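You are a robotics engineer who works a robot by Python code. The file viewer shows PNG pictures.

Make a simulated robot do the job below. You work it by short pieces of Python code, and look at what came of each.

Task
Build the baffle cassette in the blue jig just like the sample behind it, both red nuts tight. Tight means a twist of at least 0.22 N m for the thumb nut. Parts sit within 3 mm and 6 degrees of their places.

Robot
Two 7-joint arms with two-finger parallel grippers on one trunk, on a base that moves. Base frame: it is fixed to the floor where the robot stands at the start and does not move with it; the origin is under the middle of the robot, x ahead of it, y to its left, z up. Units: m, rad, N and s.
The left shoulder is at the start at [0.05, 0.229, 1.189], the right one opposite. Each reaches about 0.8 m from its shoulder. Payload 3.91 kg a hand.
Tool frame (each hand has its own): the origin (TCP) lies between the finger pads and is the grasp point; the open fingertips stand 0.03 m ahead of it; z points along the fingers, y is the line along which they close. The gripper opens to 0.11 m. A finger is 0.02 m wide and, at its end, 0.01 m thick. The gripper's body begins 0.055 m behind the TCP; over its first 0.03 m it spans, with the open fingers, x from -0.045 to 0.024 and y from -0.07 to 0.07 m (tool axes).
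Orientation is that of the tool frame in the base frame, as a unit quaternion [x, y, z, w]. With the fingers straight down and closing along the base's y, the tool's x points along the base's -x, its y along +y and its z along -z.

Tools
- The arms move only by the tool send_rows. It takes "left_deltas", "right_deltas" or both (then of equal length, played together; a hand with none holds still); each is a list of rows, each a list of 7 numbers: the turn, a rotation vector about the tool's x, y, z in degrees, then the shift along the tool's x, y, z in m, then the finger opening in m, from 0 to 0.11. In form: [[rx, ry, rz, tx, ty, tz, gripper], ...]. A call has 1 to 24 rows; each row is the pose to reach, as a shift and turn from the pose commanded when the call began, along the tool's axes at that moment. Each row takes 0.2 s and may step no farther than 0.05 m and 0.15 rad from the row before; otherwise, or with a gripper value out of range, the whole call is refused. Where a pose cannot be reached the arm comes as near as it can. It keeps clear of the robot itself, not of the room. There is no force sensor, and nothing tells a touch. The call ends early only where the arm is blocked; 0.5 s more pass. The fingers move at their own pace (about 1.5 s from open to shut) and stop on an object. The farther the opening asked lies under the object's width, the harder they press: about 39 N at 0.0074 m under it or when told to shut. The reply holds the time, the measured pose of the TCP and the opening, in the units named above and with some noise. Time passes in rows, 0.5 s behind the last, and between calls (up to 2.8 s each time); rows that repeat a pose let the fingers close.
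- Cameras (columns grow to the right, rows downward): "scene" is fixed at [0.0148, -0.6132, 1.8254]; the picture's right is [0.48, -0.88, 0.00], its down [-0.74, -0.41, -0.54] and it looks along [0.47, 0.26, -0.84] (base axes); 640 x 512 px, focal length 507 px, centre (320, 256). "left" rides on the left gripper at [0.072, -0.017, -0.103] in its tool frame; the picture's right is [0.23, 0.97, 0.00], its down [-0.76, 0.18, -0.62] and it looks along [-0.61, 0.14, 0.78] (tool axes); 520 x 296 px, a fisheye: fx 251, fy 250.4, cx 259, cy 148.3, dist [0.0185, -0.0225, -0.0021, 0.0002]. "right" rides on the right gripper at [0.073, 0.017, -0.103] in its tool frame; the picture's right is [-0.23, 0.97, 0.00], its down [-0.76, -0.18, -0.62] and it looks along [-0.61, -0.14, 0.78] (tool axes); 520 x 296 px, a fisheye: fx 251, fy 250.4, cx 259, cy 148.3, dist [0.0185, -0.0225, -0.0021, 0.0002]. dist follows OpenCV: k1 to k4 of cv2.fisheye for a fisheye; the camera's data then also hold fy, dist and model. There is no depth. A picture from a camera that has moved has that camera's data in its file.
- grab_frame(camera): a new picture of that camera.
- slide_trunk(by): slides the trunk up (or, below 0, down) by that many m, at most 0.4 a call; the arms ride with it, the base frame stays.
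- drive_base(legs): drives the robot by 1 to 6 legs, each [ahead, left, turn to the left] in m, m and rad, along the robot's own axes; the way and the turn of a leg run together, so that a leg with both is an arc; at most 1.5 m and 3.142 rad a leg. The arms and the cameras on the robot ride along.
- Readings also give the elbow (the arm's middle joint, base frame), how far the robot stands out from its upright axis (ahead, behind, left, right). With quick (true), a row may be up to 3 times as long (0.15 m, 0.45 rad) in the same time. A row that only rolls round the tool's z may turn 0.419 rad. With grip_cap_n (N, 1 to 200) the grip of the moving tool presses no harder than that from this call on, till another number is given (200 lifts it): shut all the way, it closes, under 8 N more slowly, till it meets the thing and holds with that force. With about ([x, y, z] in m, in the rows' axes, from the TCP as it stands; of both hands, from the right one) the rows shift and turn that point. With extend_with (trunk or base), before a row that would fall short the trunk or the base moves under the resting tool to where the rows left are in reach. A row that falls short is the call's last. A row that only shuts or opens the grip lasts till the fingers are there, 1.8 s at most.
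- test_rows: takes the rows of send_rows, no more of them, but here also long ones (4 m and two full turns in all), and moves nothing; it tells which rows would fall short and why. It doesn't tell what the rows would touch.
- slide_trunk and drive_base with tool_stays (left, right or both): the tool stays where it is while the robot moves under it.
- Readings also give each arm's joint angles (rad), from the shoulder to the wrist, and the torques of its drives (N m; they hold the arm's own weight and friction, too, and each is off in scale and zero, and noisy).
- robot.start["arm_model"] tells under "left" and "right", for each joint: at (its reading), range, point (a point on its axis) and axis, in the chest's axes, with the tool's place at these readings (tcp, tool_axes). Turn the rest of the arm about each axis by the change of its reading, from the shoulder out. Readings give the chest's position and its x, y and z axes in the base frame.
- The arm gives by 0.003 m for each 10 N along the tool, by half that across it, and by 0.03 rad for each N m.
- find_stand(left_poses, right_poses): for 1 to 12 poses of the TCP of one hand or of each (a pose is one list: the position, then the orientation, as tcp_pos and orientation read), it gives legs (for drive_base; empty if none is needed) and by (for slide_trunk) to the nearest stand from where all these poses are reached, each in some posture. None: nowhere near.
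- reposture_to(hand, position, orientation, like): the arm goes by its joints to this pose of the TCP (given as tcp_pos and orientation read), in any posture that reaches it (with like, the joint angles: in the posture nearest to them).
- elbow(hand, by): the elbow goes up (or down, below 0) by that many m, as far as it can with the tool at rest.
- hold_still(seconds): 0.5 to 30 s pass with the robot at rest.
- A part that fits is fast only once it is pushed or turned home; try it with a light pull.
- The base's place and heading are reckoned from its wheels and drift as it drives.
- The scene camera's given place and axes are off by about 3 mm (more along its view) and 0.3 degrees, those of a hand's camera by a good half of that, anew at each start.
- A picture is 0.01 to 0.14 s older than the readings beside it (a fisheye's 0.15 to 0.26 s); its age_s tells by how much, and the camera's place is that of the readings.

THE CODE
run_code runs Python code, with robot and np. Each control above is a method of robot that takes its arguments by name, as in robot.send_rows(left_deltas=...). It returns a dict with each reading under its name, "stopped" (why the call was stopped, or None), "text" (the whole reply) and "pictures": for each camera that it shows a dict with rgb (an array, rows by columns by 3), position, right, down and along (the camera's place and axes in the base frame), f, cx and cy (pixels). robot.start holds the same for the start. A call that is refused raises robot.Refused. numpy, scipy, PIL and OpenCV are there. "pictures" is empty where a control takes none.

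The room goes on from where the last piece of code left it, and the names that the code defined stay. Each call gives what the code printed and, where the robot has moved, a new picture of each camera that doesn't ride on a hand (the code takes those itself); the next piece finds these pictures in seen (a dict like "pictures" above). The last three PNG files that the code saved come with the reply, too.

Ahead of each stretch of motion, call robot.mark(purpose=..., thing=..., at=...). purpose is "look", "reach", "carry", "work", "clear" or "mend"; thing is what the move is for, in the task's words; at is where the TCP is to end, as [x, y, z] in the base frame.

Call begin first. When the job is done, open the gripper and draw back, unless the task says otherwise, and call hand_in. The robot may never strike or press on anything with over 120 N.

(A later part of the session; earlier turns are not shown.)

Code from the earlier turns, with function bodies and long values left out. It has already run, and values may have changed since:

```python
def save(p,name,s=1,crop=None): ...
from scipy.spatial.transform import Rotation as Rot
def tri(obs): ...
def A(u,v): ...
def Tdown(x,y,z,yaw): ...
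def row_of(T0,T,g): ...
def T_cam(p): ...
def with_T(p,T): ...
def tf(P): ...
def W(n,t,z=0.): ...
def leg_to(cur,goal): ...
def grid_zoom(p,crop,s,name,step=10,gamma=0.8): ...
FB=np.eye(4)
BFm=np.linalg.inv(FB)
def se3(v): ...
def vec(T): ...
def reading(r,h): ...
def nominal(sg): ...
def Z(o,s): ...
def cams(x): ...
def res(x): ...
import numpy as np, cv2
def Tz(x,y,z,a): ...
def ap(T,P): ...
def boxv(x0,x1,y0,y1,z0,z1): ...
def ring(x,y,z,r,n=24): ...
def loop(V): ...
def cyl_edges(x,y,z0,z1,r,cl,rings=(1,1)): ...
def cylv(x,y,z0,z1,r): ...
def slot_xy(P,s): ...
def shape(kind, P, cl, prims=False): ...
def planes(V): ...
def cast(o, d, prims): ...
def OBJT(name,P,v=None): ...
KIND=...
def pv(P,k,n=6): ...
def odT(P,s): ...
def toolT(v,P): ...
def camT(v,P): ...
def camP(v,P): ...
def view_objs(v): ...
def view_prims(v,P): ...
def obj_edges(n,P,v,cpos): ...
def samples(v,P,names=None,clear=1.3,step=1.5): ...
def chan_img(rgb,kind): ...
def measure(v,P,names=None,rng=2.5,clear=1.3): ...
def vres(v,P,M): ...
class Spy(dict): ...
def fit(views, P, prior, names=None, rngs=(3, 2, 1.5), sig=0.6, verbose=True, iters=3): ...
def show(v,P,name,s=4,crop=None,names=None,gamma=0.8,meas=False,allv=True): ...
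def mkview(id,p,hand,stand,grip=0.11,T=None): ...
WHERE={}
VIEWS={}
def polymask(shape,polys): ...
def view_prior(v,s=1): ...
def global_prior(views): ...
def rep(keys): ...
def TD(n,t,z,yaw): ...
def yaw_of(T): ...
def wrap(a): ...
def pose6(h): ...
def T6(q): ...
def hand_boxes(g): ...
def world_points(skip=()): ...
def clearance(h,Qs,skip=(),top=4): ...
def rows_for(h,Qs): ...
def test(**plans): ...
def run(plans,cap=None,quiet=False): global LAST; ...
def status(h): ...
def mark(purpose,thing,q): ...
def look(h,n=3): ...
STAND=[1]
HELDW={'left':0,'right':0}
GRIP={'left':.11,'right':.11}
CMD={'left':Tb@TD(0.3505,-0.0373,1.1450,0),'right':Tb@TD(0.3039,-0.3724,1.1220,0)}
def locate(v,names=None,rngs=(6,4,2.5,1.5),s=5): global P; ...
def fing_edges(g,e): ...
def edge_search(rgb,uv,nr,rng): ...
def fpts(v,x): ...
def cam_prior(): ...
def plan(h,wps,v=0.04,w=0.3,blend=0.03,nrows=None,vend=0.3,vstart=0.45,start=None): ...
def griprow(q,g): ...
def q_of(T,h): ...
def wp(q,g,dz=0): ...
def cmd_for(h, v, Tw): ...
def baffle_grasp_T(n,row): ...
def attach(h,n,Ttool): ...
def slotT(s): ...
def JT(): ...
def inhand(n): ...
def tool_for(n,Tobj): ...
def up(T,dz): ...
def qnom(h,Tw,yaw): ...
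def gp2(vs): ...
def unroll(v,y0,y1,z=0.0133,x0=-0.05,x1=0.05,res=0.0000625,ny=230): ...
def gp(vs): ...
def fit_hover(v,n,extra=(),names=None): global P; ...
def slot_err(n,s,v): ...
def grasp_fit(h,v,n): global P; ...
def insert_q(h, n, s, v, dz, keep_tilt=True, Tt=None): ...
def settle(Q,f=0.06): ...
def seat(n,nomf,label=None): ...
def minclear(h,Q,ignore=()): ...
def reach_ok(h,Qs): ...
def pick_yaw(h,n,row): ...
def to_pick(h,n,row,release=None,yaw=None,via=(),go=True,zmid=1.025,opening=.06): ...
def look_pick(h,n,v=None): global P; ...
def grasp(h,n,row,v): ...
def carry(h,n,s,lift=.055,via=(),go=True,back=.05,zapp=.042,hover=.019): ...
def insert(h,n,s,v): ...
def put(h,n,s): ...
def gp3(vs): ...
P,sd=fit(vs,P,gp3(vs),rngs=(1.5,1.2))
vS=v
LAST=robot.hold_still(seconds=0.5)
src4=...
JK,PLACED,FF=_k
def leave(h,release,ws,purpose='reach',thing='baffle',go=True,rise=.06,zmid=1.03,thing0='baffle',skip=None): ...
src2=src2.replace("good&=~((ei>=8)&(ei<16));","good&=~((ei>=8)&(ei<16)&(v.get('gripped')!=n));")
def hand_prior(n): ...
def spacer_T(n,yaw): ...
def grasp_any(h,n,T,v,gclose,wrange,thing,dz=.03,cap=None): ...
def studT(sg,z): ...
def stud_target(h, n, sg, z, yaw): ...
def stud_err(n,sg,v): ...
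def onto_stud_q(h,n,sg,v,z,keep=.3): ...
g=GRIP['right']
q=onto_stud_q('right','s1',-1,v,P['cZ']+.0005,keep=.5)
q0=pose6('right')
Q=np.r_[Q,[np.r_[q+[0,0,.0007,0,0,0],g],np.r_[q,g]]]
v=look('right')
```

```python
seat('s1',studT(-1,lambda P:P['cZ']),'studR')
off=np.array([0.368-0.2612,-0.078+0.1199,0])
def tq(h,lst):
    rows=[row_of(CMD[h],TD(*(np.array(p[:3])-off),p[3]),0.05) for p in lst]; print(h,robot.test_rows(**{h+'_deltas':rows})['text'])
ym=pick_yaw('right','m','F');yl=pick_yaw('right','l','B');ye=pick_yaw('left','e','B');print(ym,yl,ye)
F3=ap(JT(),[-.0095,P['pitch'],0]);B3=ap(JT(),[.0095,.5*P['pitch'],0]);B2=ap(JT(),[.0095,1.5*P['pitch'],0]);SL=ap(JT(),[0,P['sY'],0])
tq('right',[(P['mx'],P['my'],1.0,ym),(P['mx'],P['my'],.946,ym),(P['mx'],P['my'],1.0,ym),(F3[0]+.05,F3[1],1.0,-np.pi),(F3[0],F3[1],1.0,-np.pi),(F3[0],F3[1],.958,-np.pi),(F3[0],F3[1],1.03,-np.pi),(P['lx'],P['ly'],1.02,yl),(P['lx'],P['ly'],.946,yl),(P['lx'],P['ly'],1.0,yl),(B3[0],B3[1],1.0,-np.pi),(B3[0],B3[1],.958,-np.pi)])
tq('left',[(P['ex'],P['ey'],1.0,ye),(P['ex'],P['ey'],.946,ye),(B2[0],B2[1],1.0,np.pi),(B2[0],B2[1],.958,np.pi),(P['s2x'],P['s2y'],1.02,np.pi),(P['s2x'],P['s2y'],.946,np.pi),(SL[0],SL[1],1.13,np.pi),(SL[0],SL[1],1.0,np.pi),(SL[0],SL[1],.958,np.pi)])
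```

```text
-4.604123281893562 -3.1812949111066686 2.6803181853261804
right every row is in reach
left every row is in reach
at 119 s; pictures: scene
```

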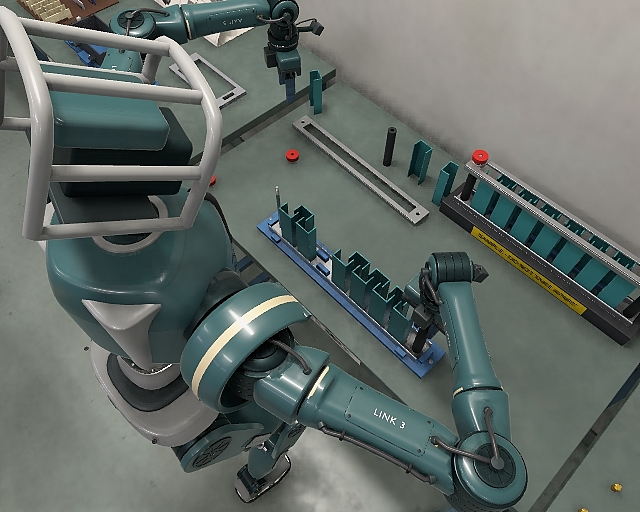

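```python
leave('right',.027,[(0.85,-0.247,1.06,ym,.06)],thing0='spacer',zmid=1.045)
def drive_to(goalF,thing,at,newstand):
    global LAST
    r0=LAST;c0=np.r_[r0['chest position'][:2],np.arctan2(r0['chest axes'][0][1],r0['chest axes'][0][0]) if False else r0['robot x, y, heading'][2]]
    cur=BASE[0];gb=BFm[:3,:3]@np.r_[goalF[:2],0];leg=leg_to(cur,[gb[0],gb[1],cur[2]]);print('leg',leg)
    mark('reach',thing,at);r=robot.drive_base(legs=[leg]);LAST=r;print(r['text'])
    ax=np.array(r['chest axes']);new=np.r_[(np.array(r['chest position'][:2])*3+r['robot x, y, heading'][:2])/4,(np.arctan2(ax[1][0],ax[0][0])*-1 if False else r['robot x, y, heading'][2])]
    Dl=FB@Tz(new[0],new[1],0,new[2])@np.linalg.inv(Tz(cur[0],cur[1],0,cur[2]))@BFm
    for h in CMD: CMD[h]=Dl@CMD[h];status(h)
    BASE[0]=new;old=STAND[0];STAND[0]=newstand
    for i in range(3): P['od%d_%d'%(newstand,i)]=P.get('od%d_%d'%(old,i),0.)
    for h in CMD: FF[(h,newstand)]=FF[(h,old)].copy()
BASE=[np.array([0.2120,-0.1940,-0.3137])]
drive_to([0.368,-0.078],'baffle',pose6('right')[:3]+off,2)
vr=look('right');vl=look('left')
show(vr,P,'a.png',3);show(vl,P,'b.png',3)
```

```text
leave 15 rows [('finger', 'i', 3.8, 0), ('finger', 'studs', 5.7, 0), ('finger', 'j', 31.7, 0)]
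right t=123.1 cmd [ 0.85   -0.247   1.06   -4.6041  0.      0.    ] err mm [-0.3 -1.   0.4] mrad(F) [ 3.  5. -3.] grip 0.0605 q [1.649, 0.305, -1.499, 1.007, -1.553, 1.691, 2.166] tau [17.17, -0.16, 4.65, 0.22, -0.09, -0.08, 0.0] elb [ 0.608 -0.425  1.214] chest z 1.1895
leg [0.10671615621481448, 0.04222938969880564, 0.0]
time: 124.8
left_tcp_pos: [0.9646, -0.054, 1.0307]
left_orientation: [0.928, -0.373, 0.0, -0.001]
left_gripper_width: 0.0597
left_joint angles: [1.733, 0.754, -1.754, 1.19, -1.435, 1.55, -0.03]
left_joint torques: [19.31, 0.39, 6.16, -1.38, -0.06, 0.0, 0.18]
left_elbow: [0.7293, 0.1311, 1.2226]
right_tcp_pos: [0.8455, -0.487, 1.0595]
right_orientation: [-0.633, 0.774, 0.001, 0.0]
right_gripper_width: 0.0605
right_joint angles: [1.649, 0.307, -1.499, 1.009, -1.553, 1.691, 2.166]
right_joint torques: [17.34, -0.29, 4.69, 0.22, -0.01, -0.03, 0.0]
right_elbow: [0.5643, -0.5827, 1.2127]
trunk travel left (down, up): [-0.409, 0.094]
robot x, y, heading: [0.3279, -0.1871, -0.313]
stands out: [0.666, 0.295, 0.49, 0.369]
chest position: [0.3243, -0.1864, 1.1891]
chest axes: [[0.9516, -0.3075, 0.0004], [0.3075, 0.9516, 0.0002], [-0.0004, -0.0001, 1.0]]
left t=124.8 cmd [0.9353 0.2421 1.03   2.681  0.     0.    ] err mm [-0.4  1.4  0.7] mrad(F) [ 2. -0.  7.] grip 0.0597 q [1.733, 0.754, -1.754, 1.19, -1.435, 1.55, -0.03] tau [19.31, 0.39, 6.16, -1.38, -0.06, 0.0, 0.18] elb [0.654 0.348 1.223] chest z 1.1891
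right t=124.8 cmd [ 0.9556 -0.2049  1.06   -4.6034  0.      0.    ] err mm [-1.7 -0.3 -0.5] mrad(F) [1. 2. 2.] grip 0.0605 q [1.649, 0.307, -1.499, 1.009, -1.553, 1.691, 2.166] tau [17.34, -0.29, 4.69, 0.22, -0.01, -0.03, 0.0] elb [ 0.715 -0.382  1.213] chest z 1.1891
at 125 s; pictures: scene, a.png, b.png
```

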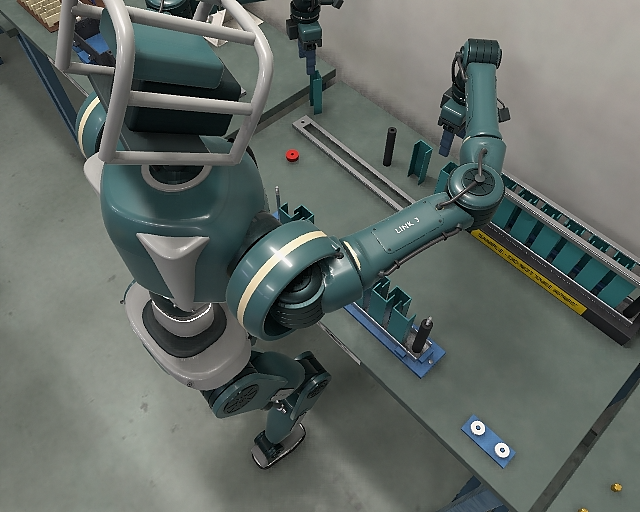

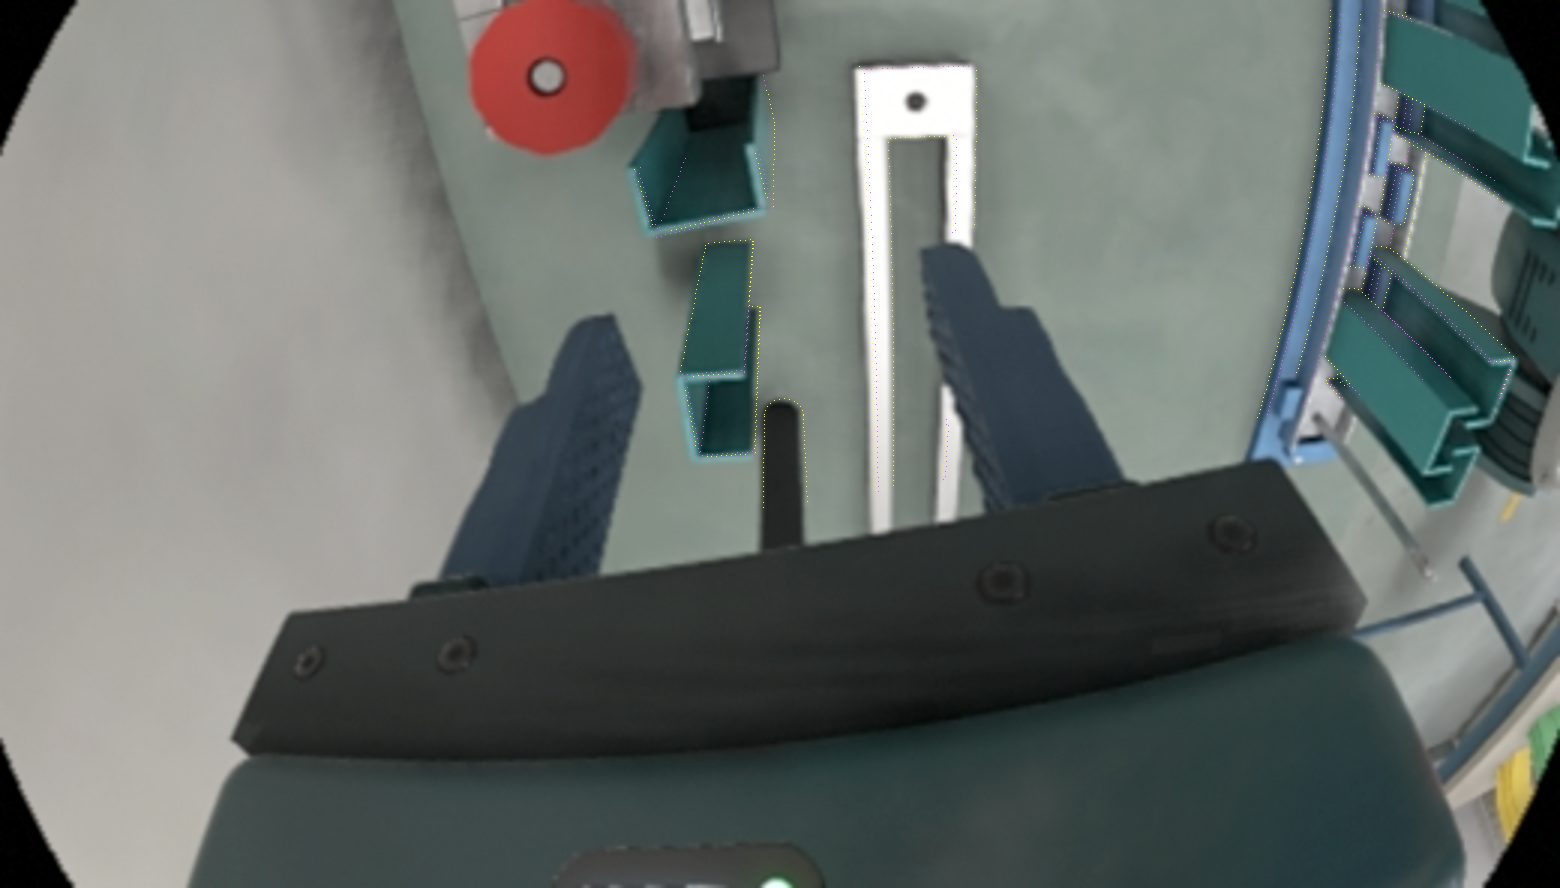

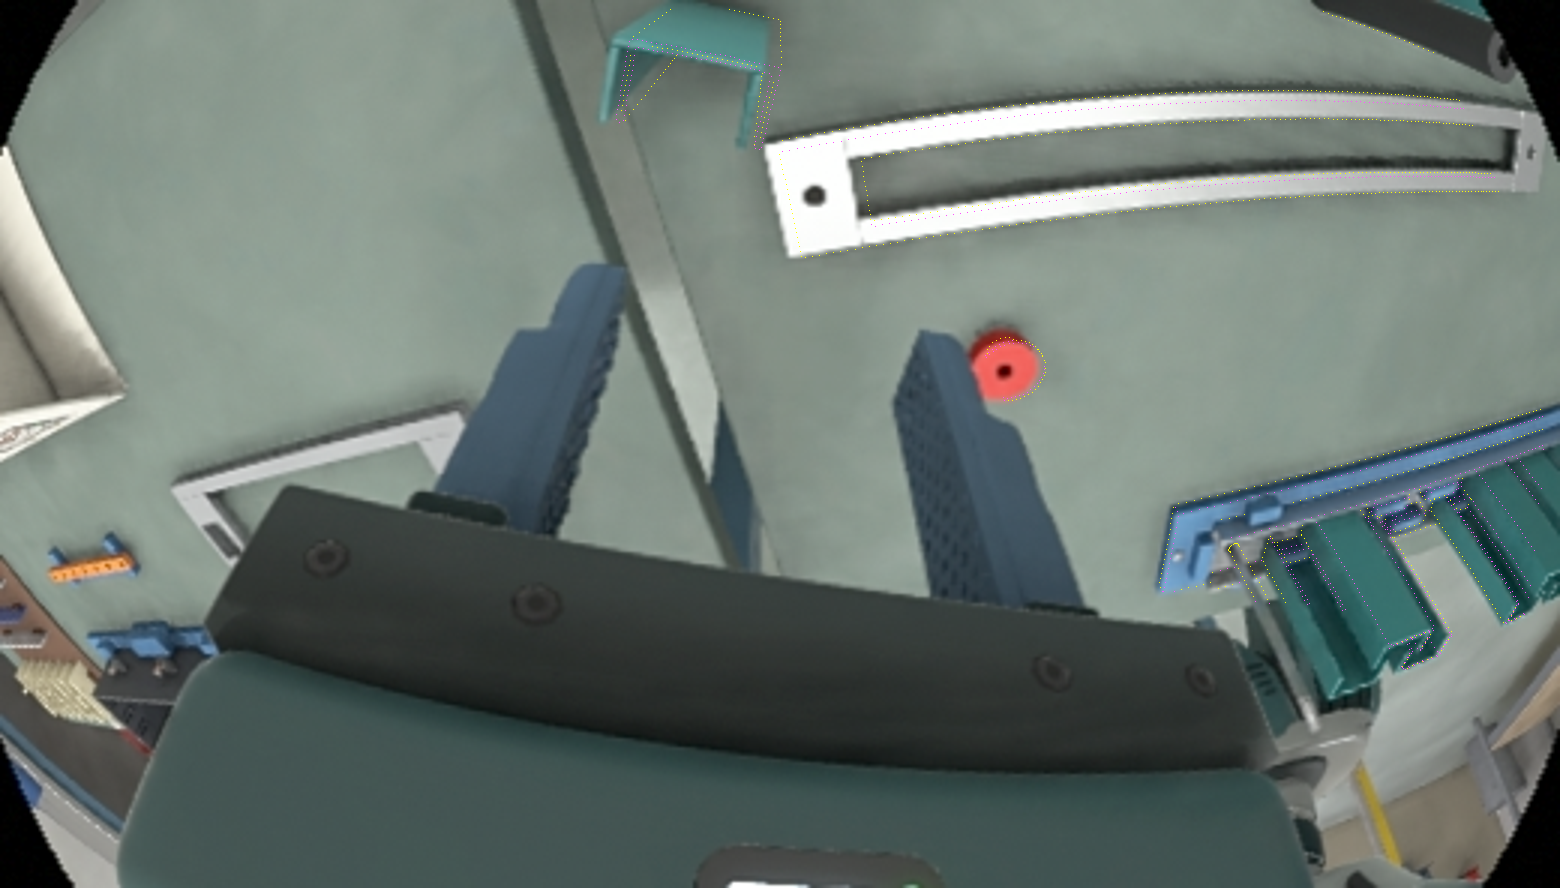

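```python
src2=src2.replace("Vs.append(boxv(.93,1.04,-.76,-.225,P['zt'],P['zt']+.03));Vs.append(boxv(.955,1.02,-.72,-.235,P['zt'],P['zt']+.19))",
"Vs.append(boxv(.94,1.04,-.76,-.222,P['zt'],P['zt']+.03));Vs.append(boxv(.962,1.022,-.72,-.24,P['zt'],P['zt']+.165));Vs.append(cylv(.992,-.262,P['zt']+.16,P['zt']+.19,.019))")
exec(src2)
pr={'od2_0':(0,.005),'od2_1':(0,.005),'od2_2':(0,.005)};pr.update(view_prior(vr,1.3));pr.update(view_prior(vl,1.3))
for n in('e','l','m','s2','n2'):
    pr[n+'x']=(P[n+'x'],.001);pr[n+'y']=(P[n+'y'],.001)
    if KIND[n]=='baffle': pr[n+'a']=(P[n+'a'],.02)
old=dict(P);P,sd=fit([vr,vl],P,pr,rngs=(6,4,2.5,1.3))
print({k:round((P[k]-old[k])*1e3,1) for k in pr})
show(vr,P,'a.png',7,(150,0,370,190));show(vl,P,'b.png',6,(190,0,450,150))
save((255*(vS['p']['rgb']/255.)**0.7).astype(np.uint8),'c.png',5,(0,0,200,220))
```

```text
v53 808 med|r| 0.21; v54 1070 med|r| 0.66; 
{'od2_0': -0.7, 'od2_1': -1.6, 'od2_2': 0.3, 'v53_0': -1.5, 'v53_1': -0.0, 'v53_2': 1.4, 'v53_3': -0.8, 'v53_4': -0.3, 'v53_5': 1.5, 'v54_0': 0.8, 'v54_1': 1.3, 'v54_2': 0.2, 'v54_3': 0.4, 'v54_4': -0.7, 'v54_5': -1.9, 'ex': 1.0, 'ey': 1.5, 'ea': -9.8, 'lx': 0.3, 'ly': 0.1, 'la': -16.7, 'mx': 0.7, 'my': -0.2, 'ma': -34.1, 's2x': 0.9, 's2y': 0.1, 'n2x': 0.7, 'n2y': 0.9}
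at 125 s; pictures: a.png, b.png, c.png
```

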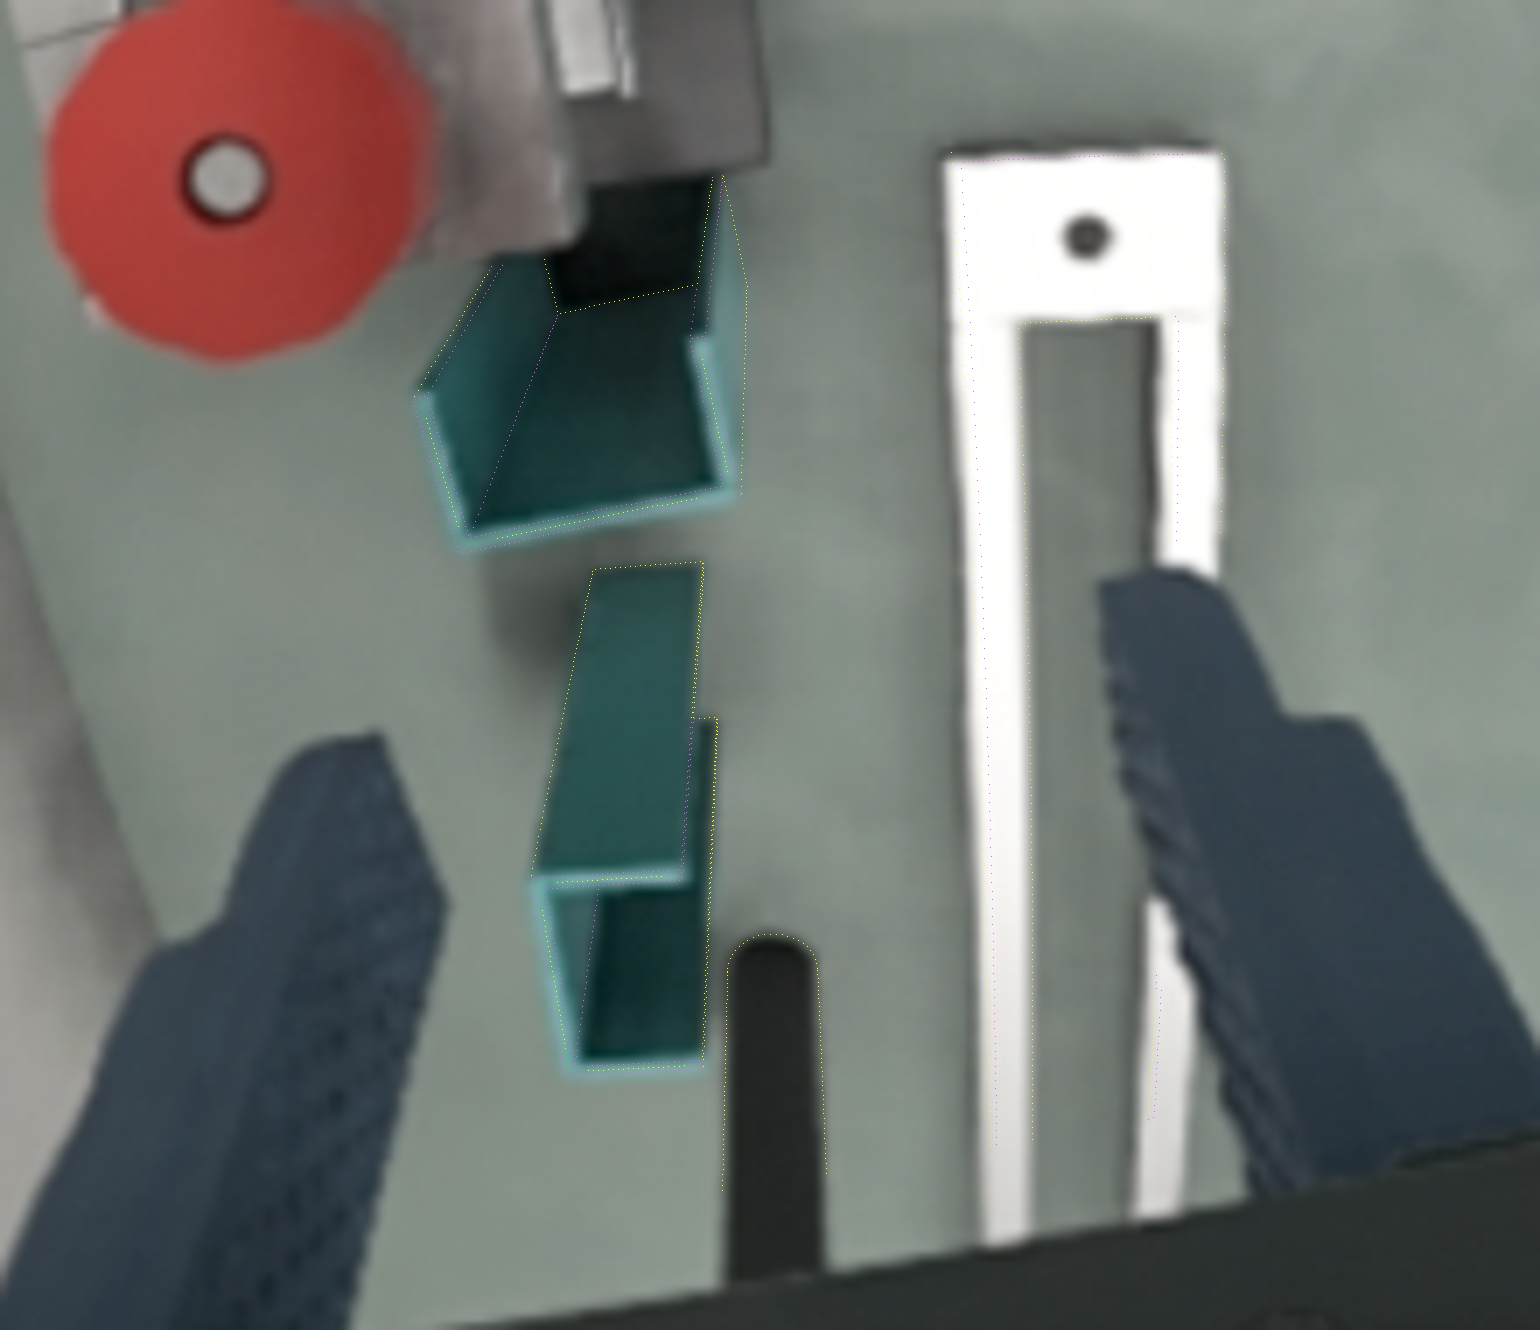

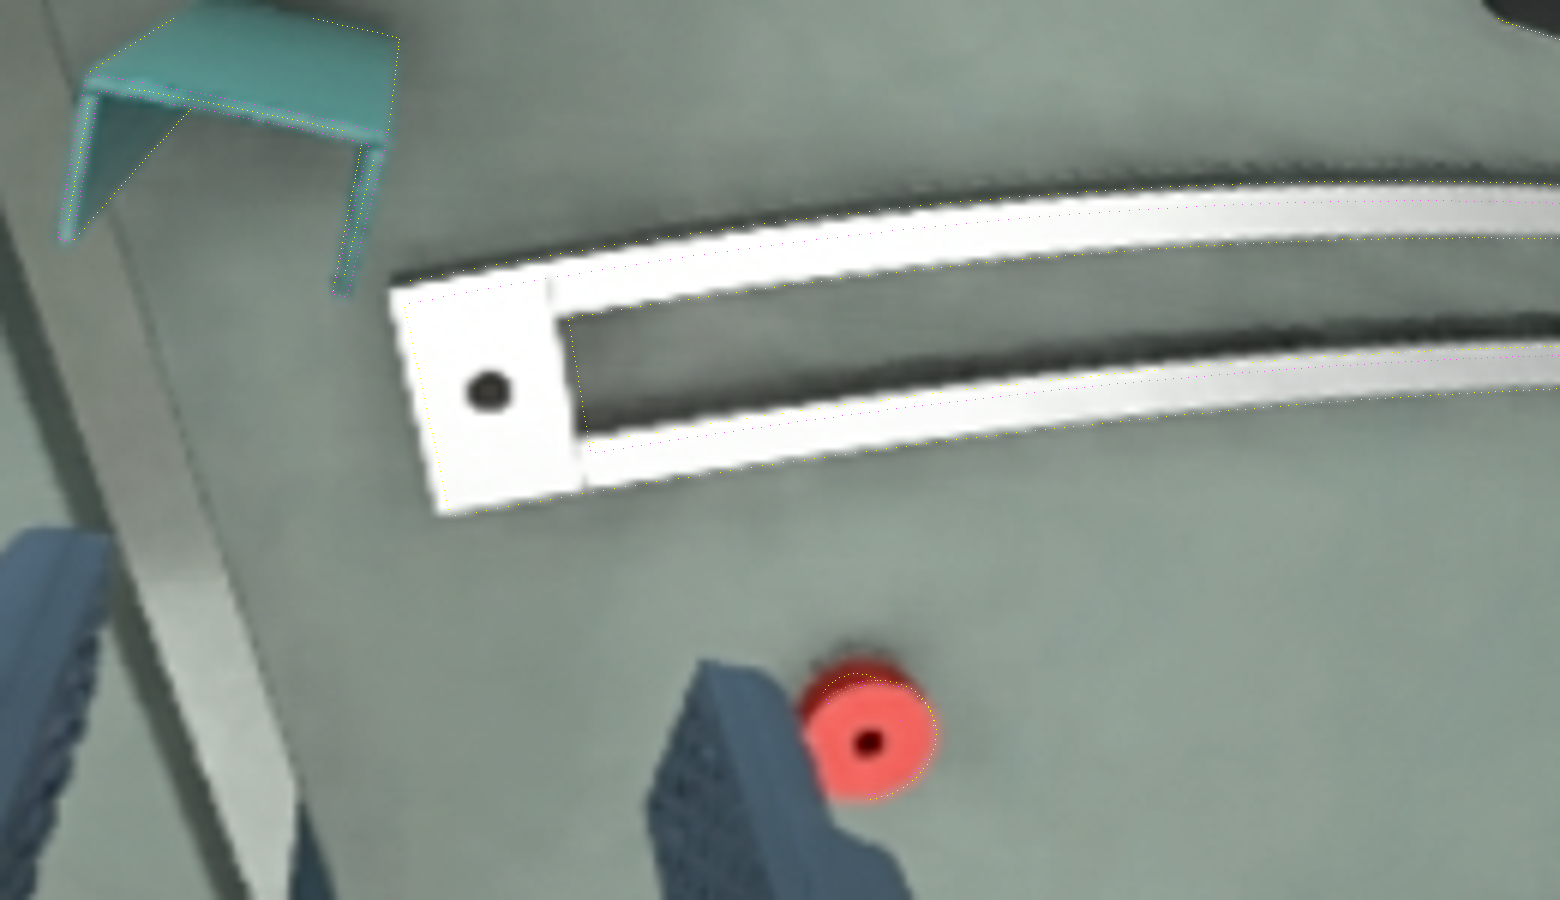

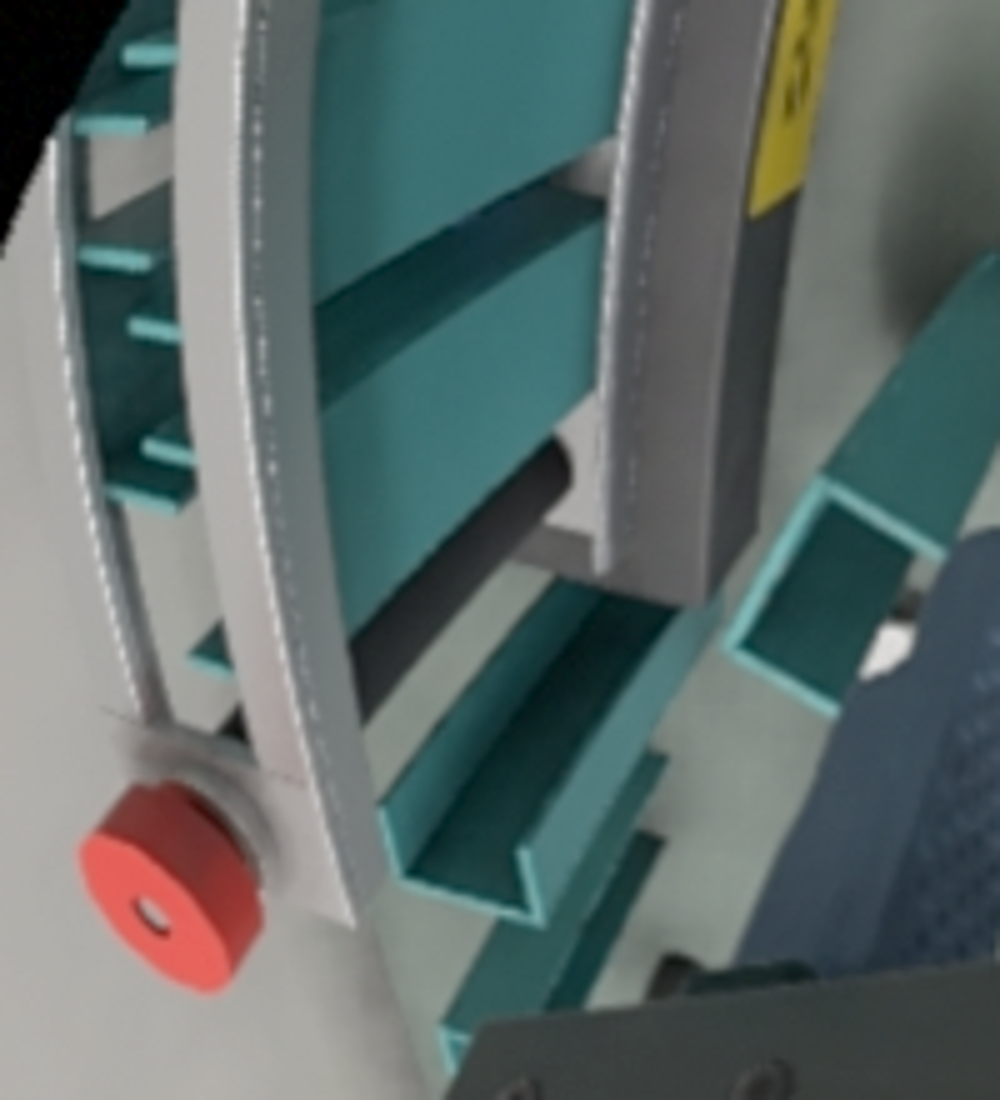

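```python
Xn,e=tri([(camP(vr,P),np.array([150+226/7,178/7])),(camP(VIEWS['v25'],P),np.array([182/3,134/3])),(camP(VIEWS['S'],P),A(319,107)),(camP(vS,P),np.array([365/12,100+1003/12]))]);print(Xn,e)
Xc,e=tri([(camP(VIEWS['v25'],P),np.array([305/3,247/3])),(camP(vS,P),np.array([853/12,100+1028/12])),(camP(VIEWS['v45'],P),np.array([153/3,417/3]))]);print('frame corner',Xc,e)
q=cmd_for('right',vr,baffle_grasp_T('m','F'));q[4:6]=np.clip(q[4:6]*.5,-.006,.006);print(q)
Q=plan('right',[wp(q,.06,.075),wp(q,.06)],v=.03,blend=.02);print(len(Q),clearance('right',Q,top=8));reach_ok('right',Q)
```

```text
[ 0.9936 -0.2574  1.0084] [array([0.2, 0.1]), array([-0.7,  0.5]), array([0.1, 0.1]), array([-0.1, -0.3])]
frame corner [ 0.968  -0.2415  0.9857] [array([-0.3,  0.7]), array([-0.3, -0.2]), array([ 0.5, -0.4])]
[ 0.9789 -0.2043  0.9468 -4.6376 -0.001  -0.0017]
6 [('finger', 'm', np.float64(9.6), 4), ('body', 'sample', np.float64(14.3), 5), ('cam', 'sample', np.float64(22.8), 5), ('finger', 'sample', np.float64(30.5), 2), ('finger', 'l', np.float64(56.1), 5), ('body', 'm', np.float64(63.8), 5), ('body', 'l', np.float64(67.1), 5), ('finger', 'fr', np.float64(82.6), 5)]
at 125 s; pictures: scene
```

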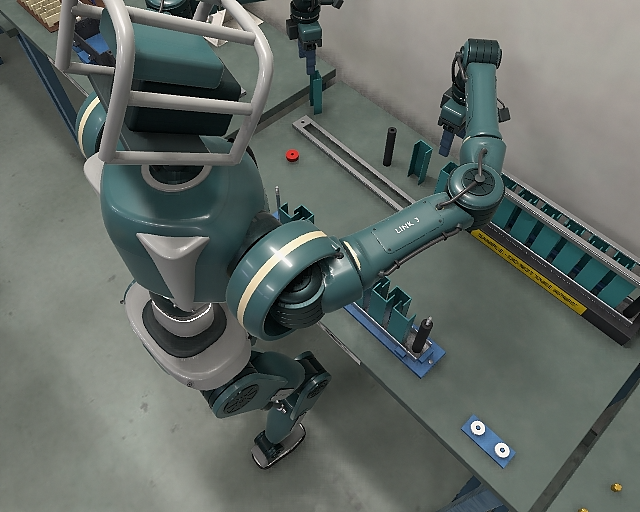

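```python
mark('reach','baffle',q);run(dict(right=np.r_[Q,griprow(Q,.034)]))
assert .038<LAST['right_gripper_width']<.0408
v=look('right');grasp_fit('right',v,'m');HELDW['right']=.0396
show(v,P,'a.png',3)
kw=dict(via=[(0.90,-0.195,1.005,.25)],back=.06,y1=0)
Q=carry('right','m','F3',go=False,**kw);print(clearance('right',Q[:-5],top=5))
```

```text
right t=127.7 cmd [ 0.9789 -0.2043  0.9468 -4.6376 -0.001  -0.0017] err mm [ 0.7  1.4 -1.5] mrad(F) [2. 3. 2.] grip 0.0394 q [1.473, 0.22, -1.56, 0.819, -1.63, 1.499, 2.093] tau [18.49, 0.23, 3.73, 0.79, -0.08, -0.09, 0.04] elb [ 0.719 -0.355  1.161] chest z 1.1892
v55 view [-0.2  1.1  0.6  0.6  0.  -2.2] moved [ -0.    0.1 -19.4] in tool [  0.3   0.4 126.4] axis [   -2.      1.3 -1000. ] x [1000.   25.   -2.]
carry m F3 16 rows [('finger', 'b', 3.8, 15), ('finger', 'd', 7.5, 14), ('held', 'sample', 10.9, 0)]
[('held', 'sample', np.float64(10.9), 0), ('body', 'sample', np.float64(14.3), 0), ('finger', 'sample', np.float64(27.7), 0), ('cam', 'sample', np.float64(28.7), 0), ('held', 'fr', np.float64(40.1), 2)]
at 128 s; pictures: scene, a.png
```

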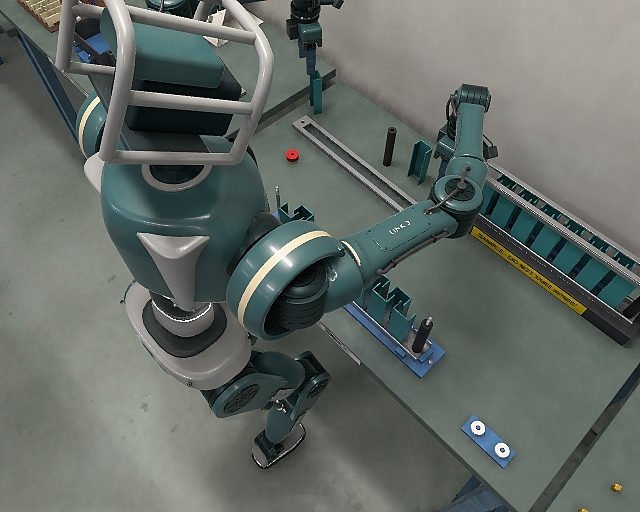

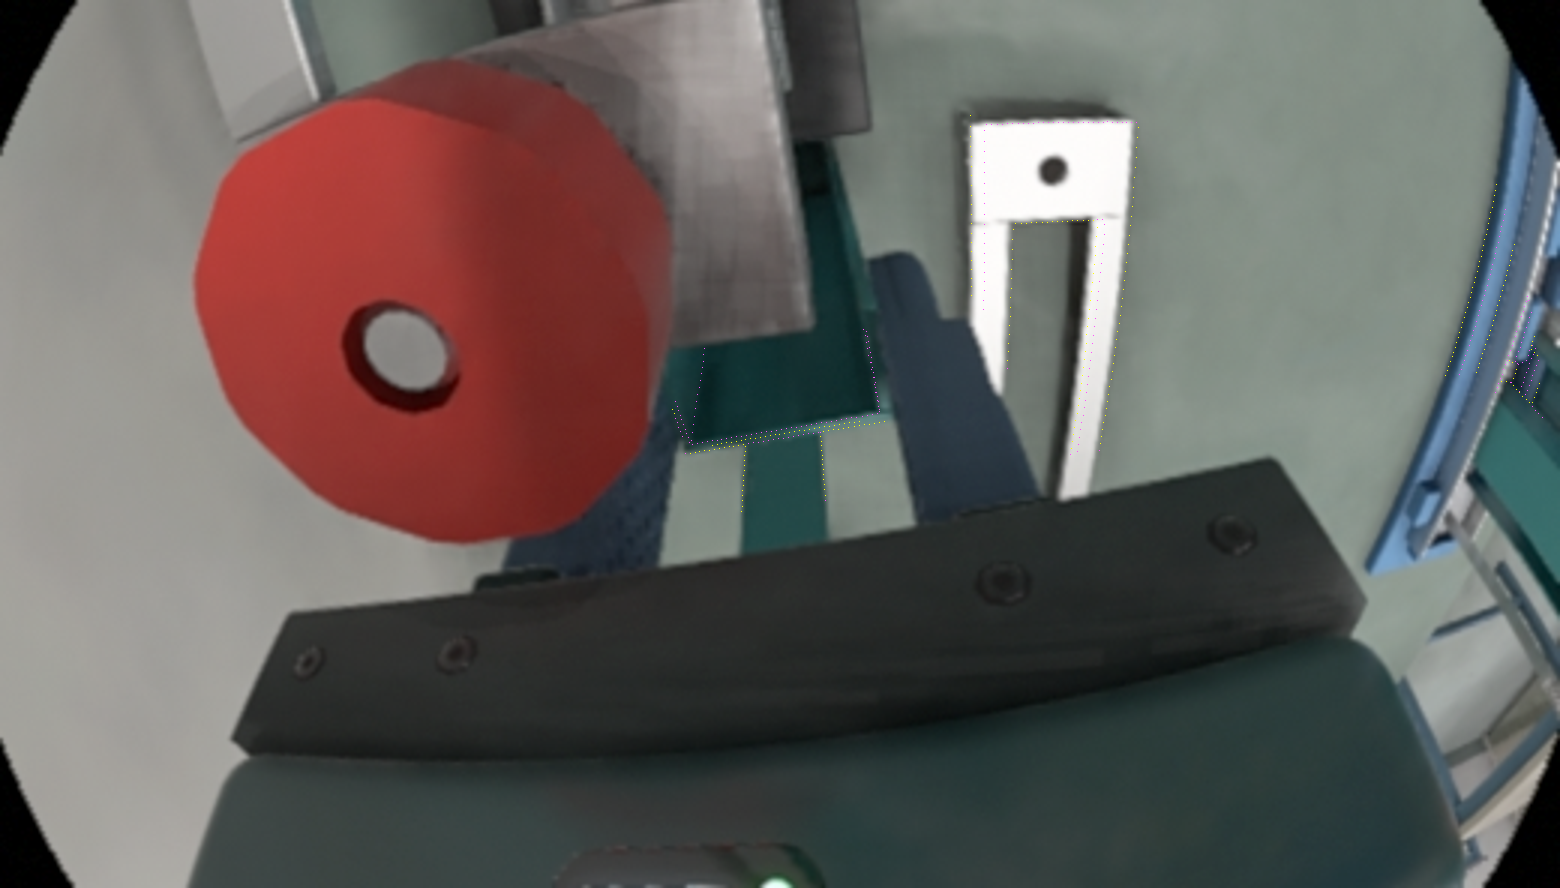

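```python
w=WHERE['m'];WHERE['m']=(w[0],w[1],w[2],w[3]@Tz(0,0,0,0.02));v['where']['m']=WHERE['m'];print(WHERE['m'][3][:3,0])
v=carry('right','m','F3',hover=.027,zapp=.046,**kw)
show(v,P,'a.png',6,(130,0,390,170))
```

```text
[ 1.      0.0049 -0.002 ]
carry m F3 16 rows [('finger', 'b', 6.0, 15), ('finger', 'd', 8.9, 15), ('held', 'sample', 10.6, 1)]
right t=131.1 cmd [ 0.6171 -0.1569  0.9863 -3.1347 -0.0007  0.0001] err mm [0.3 1.  0.7] mrad(F) [ 4.  3. -5.] grip 0.0394 q [1.52, 0.532, -1.564, 2.424, -1.614, 1.588, 1.887] tau [10.02, 0.21, 4.31, 0.28, -0.05, -0.08, 0.01] elb [ 0.691 -0.448  1.174] chest z 1.186
v56 view [ 0.9 -1.  -0.5  0.1 -1.   1.3] in hand [0.4 0.2 0.  0.8 4.9 2.4]
m F3 slot error mm/mrad [ 2.6  2.5 28.1  4.8 -5.  -8.2]
at 131 s; pictures: scene, a.png
```

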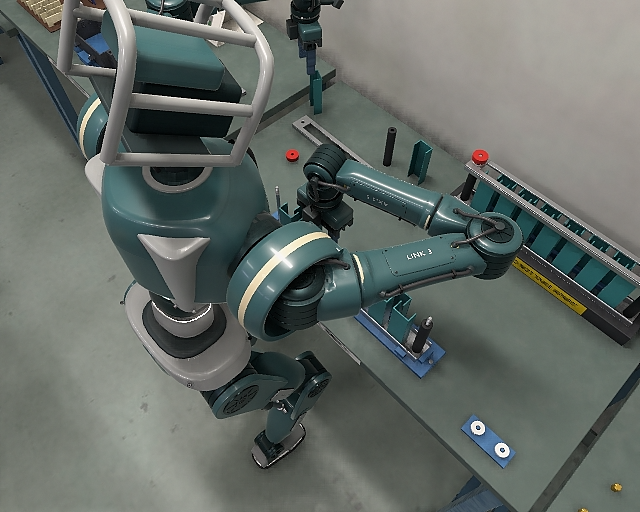

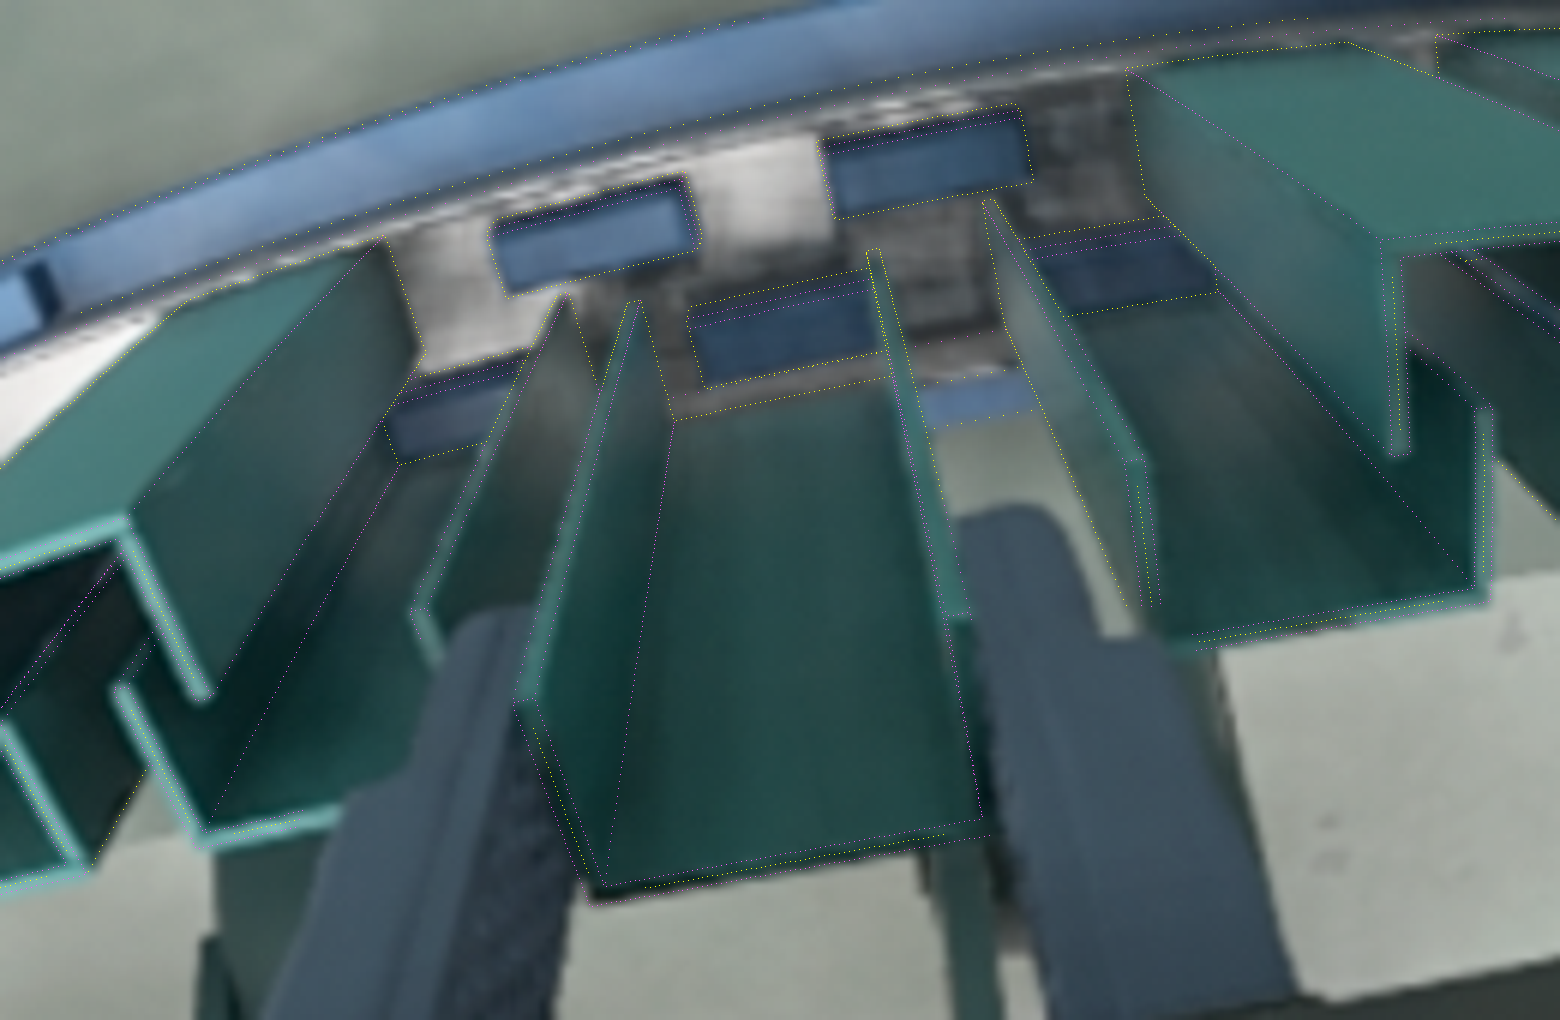

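```python
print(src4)
print(status('right')); print(status('left'))
print(slot_err('m','F3',v) if True else None)
```

```text
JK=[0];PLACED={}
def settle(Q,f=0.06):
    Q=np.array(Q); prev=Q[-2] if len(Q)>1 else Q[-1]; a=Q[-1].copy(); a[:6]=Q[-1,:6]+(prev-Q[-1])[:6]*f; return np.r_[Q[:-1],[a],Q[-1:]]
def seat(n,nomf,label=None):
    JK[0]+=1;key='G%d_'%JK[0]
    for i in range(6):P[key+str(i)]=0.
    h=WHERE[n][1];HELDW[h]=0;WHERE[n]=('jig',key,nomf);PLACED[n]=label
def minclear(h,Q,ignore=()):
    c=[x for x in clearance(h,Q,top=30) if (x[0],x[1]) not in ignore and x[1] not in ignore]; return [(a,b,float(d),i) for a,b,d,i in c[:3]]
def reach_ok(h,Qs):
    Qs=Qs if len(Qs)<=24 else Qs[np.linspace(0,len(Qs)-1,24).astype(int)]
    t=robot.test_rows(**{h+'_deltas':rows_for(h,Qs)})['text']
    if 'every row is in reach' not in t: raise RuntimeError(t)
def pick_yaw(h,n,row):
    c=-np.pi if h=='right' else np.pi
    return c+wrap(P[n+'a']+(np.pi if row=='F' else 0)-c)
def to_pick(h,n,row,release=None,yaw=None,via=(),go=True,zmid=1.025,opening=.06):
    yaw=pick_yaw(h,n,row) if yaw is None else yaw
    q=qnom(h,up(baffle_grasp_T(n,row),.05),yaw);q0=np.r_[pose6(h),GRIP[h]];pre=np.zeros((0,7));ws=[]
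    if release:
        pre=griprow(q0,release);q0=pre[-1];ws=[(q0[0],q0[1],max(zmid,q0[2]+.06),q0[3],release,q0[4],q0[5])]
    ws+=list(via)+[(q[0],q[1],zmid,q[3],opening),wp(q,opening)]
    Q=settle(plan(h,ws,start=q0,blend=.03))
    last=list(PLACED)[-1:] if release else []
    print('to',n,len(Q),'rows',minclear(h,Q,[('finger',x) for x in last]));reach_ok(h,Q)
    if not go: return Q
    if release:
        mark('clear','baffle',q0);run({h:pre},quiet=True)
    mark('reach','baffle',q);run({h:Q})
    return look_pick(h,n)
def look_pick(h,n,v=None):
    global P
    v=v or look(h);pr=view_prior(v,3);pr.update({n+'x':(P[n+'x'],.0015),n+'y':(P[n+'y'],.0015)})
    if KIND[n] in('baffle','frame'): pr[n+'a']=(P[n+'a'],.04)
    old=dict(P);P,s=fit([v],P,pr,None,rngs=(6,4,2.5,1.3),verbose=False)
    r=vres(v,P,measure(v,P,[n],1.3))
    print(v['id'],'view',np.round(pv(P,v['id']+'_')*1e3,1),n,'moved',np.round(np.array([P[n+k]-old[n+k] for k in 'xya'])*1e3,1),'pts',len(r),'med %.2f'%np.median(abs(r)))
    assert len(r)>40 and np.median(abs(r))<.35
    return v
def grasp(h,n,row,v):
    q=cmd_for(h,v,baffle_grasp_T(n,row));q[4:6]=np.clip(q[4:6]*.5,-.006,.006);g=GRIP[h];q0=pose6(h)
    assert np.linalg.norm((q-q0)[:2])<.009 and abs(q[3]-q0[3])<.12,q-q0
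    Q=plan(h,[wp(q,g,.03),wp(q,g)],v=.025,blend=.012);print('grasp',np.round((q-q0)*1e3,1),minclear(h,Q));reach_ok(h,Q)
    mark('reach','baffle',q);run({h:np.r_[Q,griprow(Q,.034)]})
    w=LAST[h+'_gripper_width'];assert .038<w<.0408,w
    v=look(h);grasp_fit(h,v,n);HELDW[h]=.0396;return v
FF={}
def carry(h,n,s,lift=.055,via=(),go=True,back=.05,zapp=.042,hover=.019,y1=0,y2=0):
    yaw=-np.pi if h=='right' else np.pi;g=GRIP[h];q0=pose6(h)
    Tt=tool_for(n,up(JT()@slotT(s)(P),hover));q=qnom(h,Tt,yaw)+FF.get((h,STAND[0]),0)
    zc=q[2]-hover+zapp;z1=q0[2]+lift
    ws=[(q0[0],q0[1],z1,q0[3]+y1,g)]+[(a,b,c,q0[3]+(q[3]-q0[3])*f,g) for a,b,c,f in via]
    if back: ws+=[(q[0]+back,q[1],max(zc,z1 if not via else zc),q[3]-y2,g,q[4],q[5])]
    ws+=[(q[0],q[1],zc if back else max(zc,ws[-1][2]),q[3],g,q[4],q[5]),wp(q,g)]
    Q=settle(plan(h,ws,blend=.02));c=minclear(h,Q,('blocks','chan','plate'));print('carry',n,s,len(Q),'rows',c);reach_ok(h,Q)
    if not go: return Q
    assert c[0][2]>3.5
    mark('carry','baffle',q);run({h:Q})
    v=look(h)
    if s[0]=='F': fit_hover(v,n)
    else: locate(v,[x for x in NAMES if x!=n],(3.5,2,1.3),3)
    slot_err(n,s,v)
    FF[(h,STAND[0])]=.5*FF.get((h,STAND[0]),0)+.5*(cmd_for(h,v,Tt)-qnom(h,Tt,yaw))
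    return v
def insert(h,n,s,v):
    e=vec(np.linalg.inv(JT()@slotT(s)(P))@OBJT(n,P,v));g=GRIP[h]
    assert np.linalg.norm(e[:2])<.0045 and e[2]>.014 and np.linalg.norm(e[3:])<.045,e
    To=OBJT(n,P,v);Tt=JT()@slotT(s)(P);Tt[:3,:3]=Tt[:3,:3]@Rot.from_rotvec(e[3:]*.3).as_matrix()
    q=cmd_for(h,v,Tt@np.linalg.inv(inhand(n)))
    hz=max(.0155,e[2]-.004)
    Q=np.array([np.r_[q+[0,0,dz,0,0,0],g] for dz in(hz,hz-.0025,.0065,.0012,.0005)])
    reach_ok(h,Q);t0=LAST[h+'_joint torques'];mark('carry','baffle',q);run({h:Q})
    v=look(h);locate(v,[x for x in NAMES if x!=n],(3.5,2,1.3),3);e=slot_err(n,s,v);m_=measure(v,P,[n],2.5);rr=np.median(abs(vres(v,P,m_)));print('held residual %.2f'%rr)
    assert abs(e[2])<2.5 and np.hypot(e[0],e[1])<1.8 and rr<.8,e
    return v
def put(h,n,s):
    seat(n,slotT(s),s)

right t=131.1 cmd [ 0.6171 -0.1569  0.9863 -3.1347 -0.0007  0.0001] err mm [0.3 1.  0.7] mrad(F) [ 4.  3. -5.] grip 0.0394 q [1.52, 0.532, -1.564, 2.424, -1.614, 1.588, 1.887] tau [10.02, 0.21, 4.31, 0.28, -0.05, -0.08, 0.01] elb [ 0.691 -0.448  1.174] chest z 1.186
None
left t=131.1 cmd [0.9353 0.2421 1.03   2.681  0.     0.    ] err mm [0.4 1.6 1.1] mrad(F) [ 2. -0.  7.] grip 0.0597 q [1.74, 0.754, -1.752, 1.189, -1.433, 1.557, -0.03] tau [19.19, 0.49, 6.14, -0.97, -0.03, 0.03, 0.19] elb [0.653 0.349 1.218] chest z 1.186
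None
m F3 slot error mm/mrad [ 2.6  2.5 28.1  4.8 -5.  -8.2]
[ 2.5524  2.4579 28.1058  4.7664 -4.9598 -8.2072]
at 131 s; pictures: none, as the robot has not moved
```

```python
h='right';n='m';s='F3'
e=vec(np.linalg.inv(JT()@slotT(s)(P))@OBJT(n,P,v))
Tt=JT()@slotT(s)(P);Tt[:3,:3]=Tt[:3,:3]@Rot.from_rotvec(e[3:]*.3).as_matrix()
q=cmd_for(h,v,Tt@np.linalg.inv(inhand(n)));print(np.round((q-pose6(h))*1e3,1))
g=GRIP[h]
Q=np.array([np.r_[q+[0,0,dz,0,0,0],g] for dz in (.024,.018,.0172)])
print(minclear(h,Q,('blocks','chan','plate')));reach_ok(h,Q)
mark('carry','baffle',q);run({h:Q})
v=look(h);fit_hover(v,n);slot_err(n,s,v)
show(v,P,'a.png',4,(130,60,390,296))
```

```text
[ -2.1  -2.  -28.1   5.7  -3.4   3.5]
[('finger', 'd', 5.4, 1), ('finger', 'b', 5.6, 0), ('held', 'd', 15.3, 1)]
right t=131.8 cmd [ 0.615  -0.1589  0.9754 -3.129  -0.0041  0.0035] err mm [-0.3  0.6  1.6] mrad(F) [-1.  6.  1.] grip 0.0394 q [1.497, 0.538, -1.592, 2.428, -1.646, 1.581, 1.876] tau [9.9, 0.07, 4.49, 0.28, -0.06, -0.1, 0.02] elb [ 0.694 -0.449  1.165] chest z 1.186
v57 view [ 1.  -0.8 -0.8  0.9  0.1  1. ] in hand [0.2 0.3 0.  1.8 4.8 2.6]
m F3 slot error mm/mrad [-0.5 -0.7 18.6 -0.6  1.   1.2]
at 132 s; pictures: scene, a.png
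```

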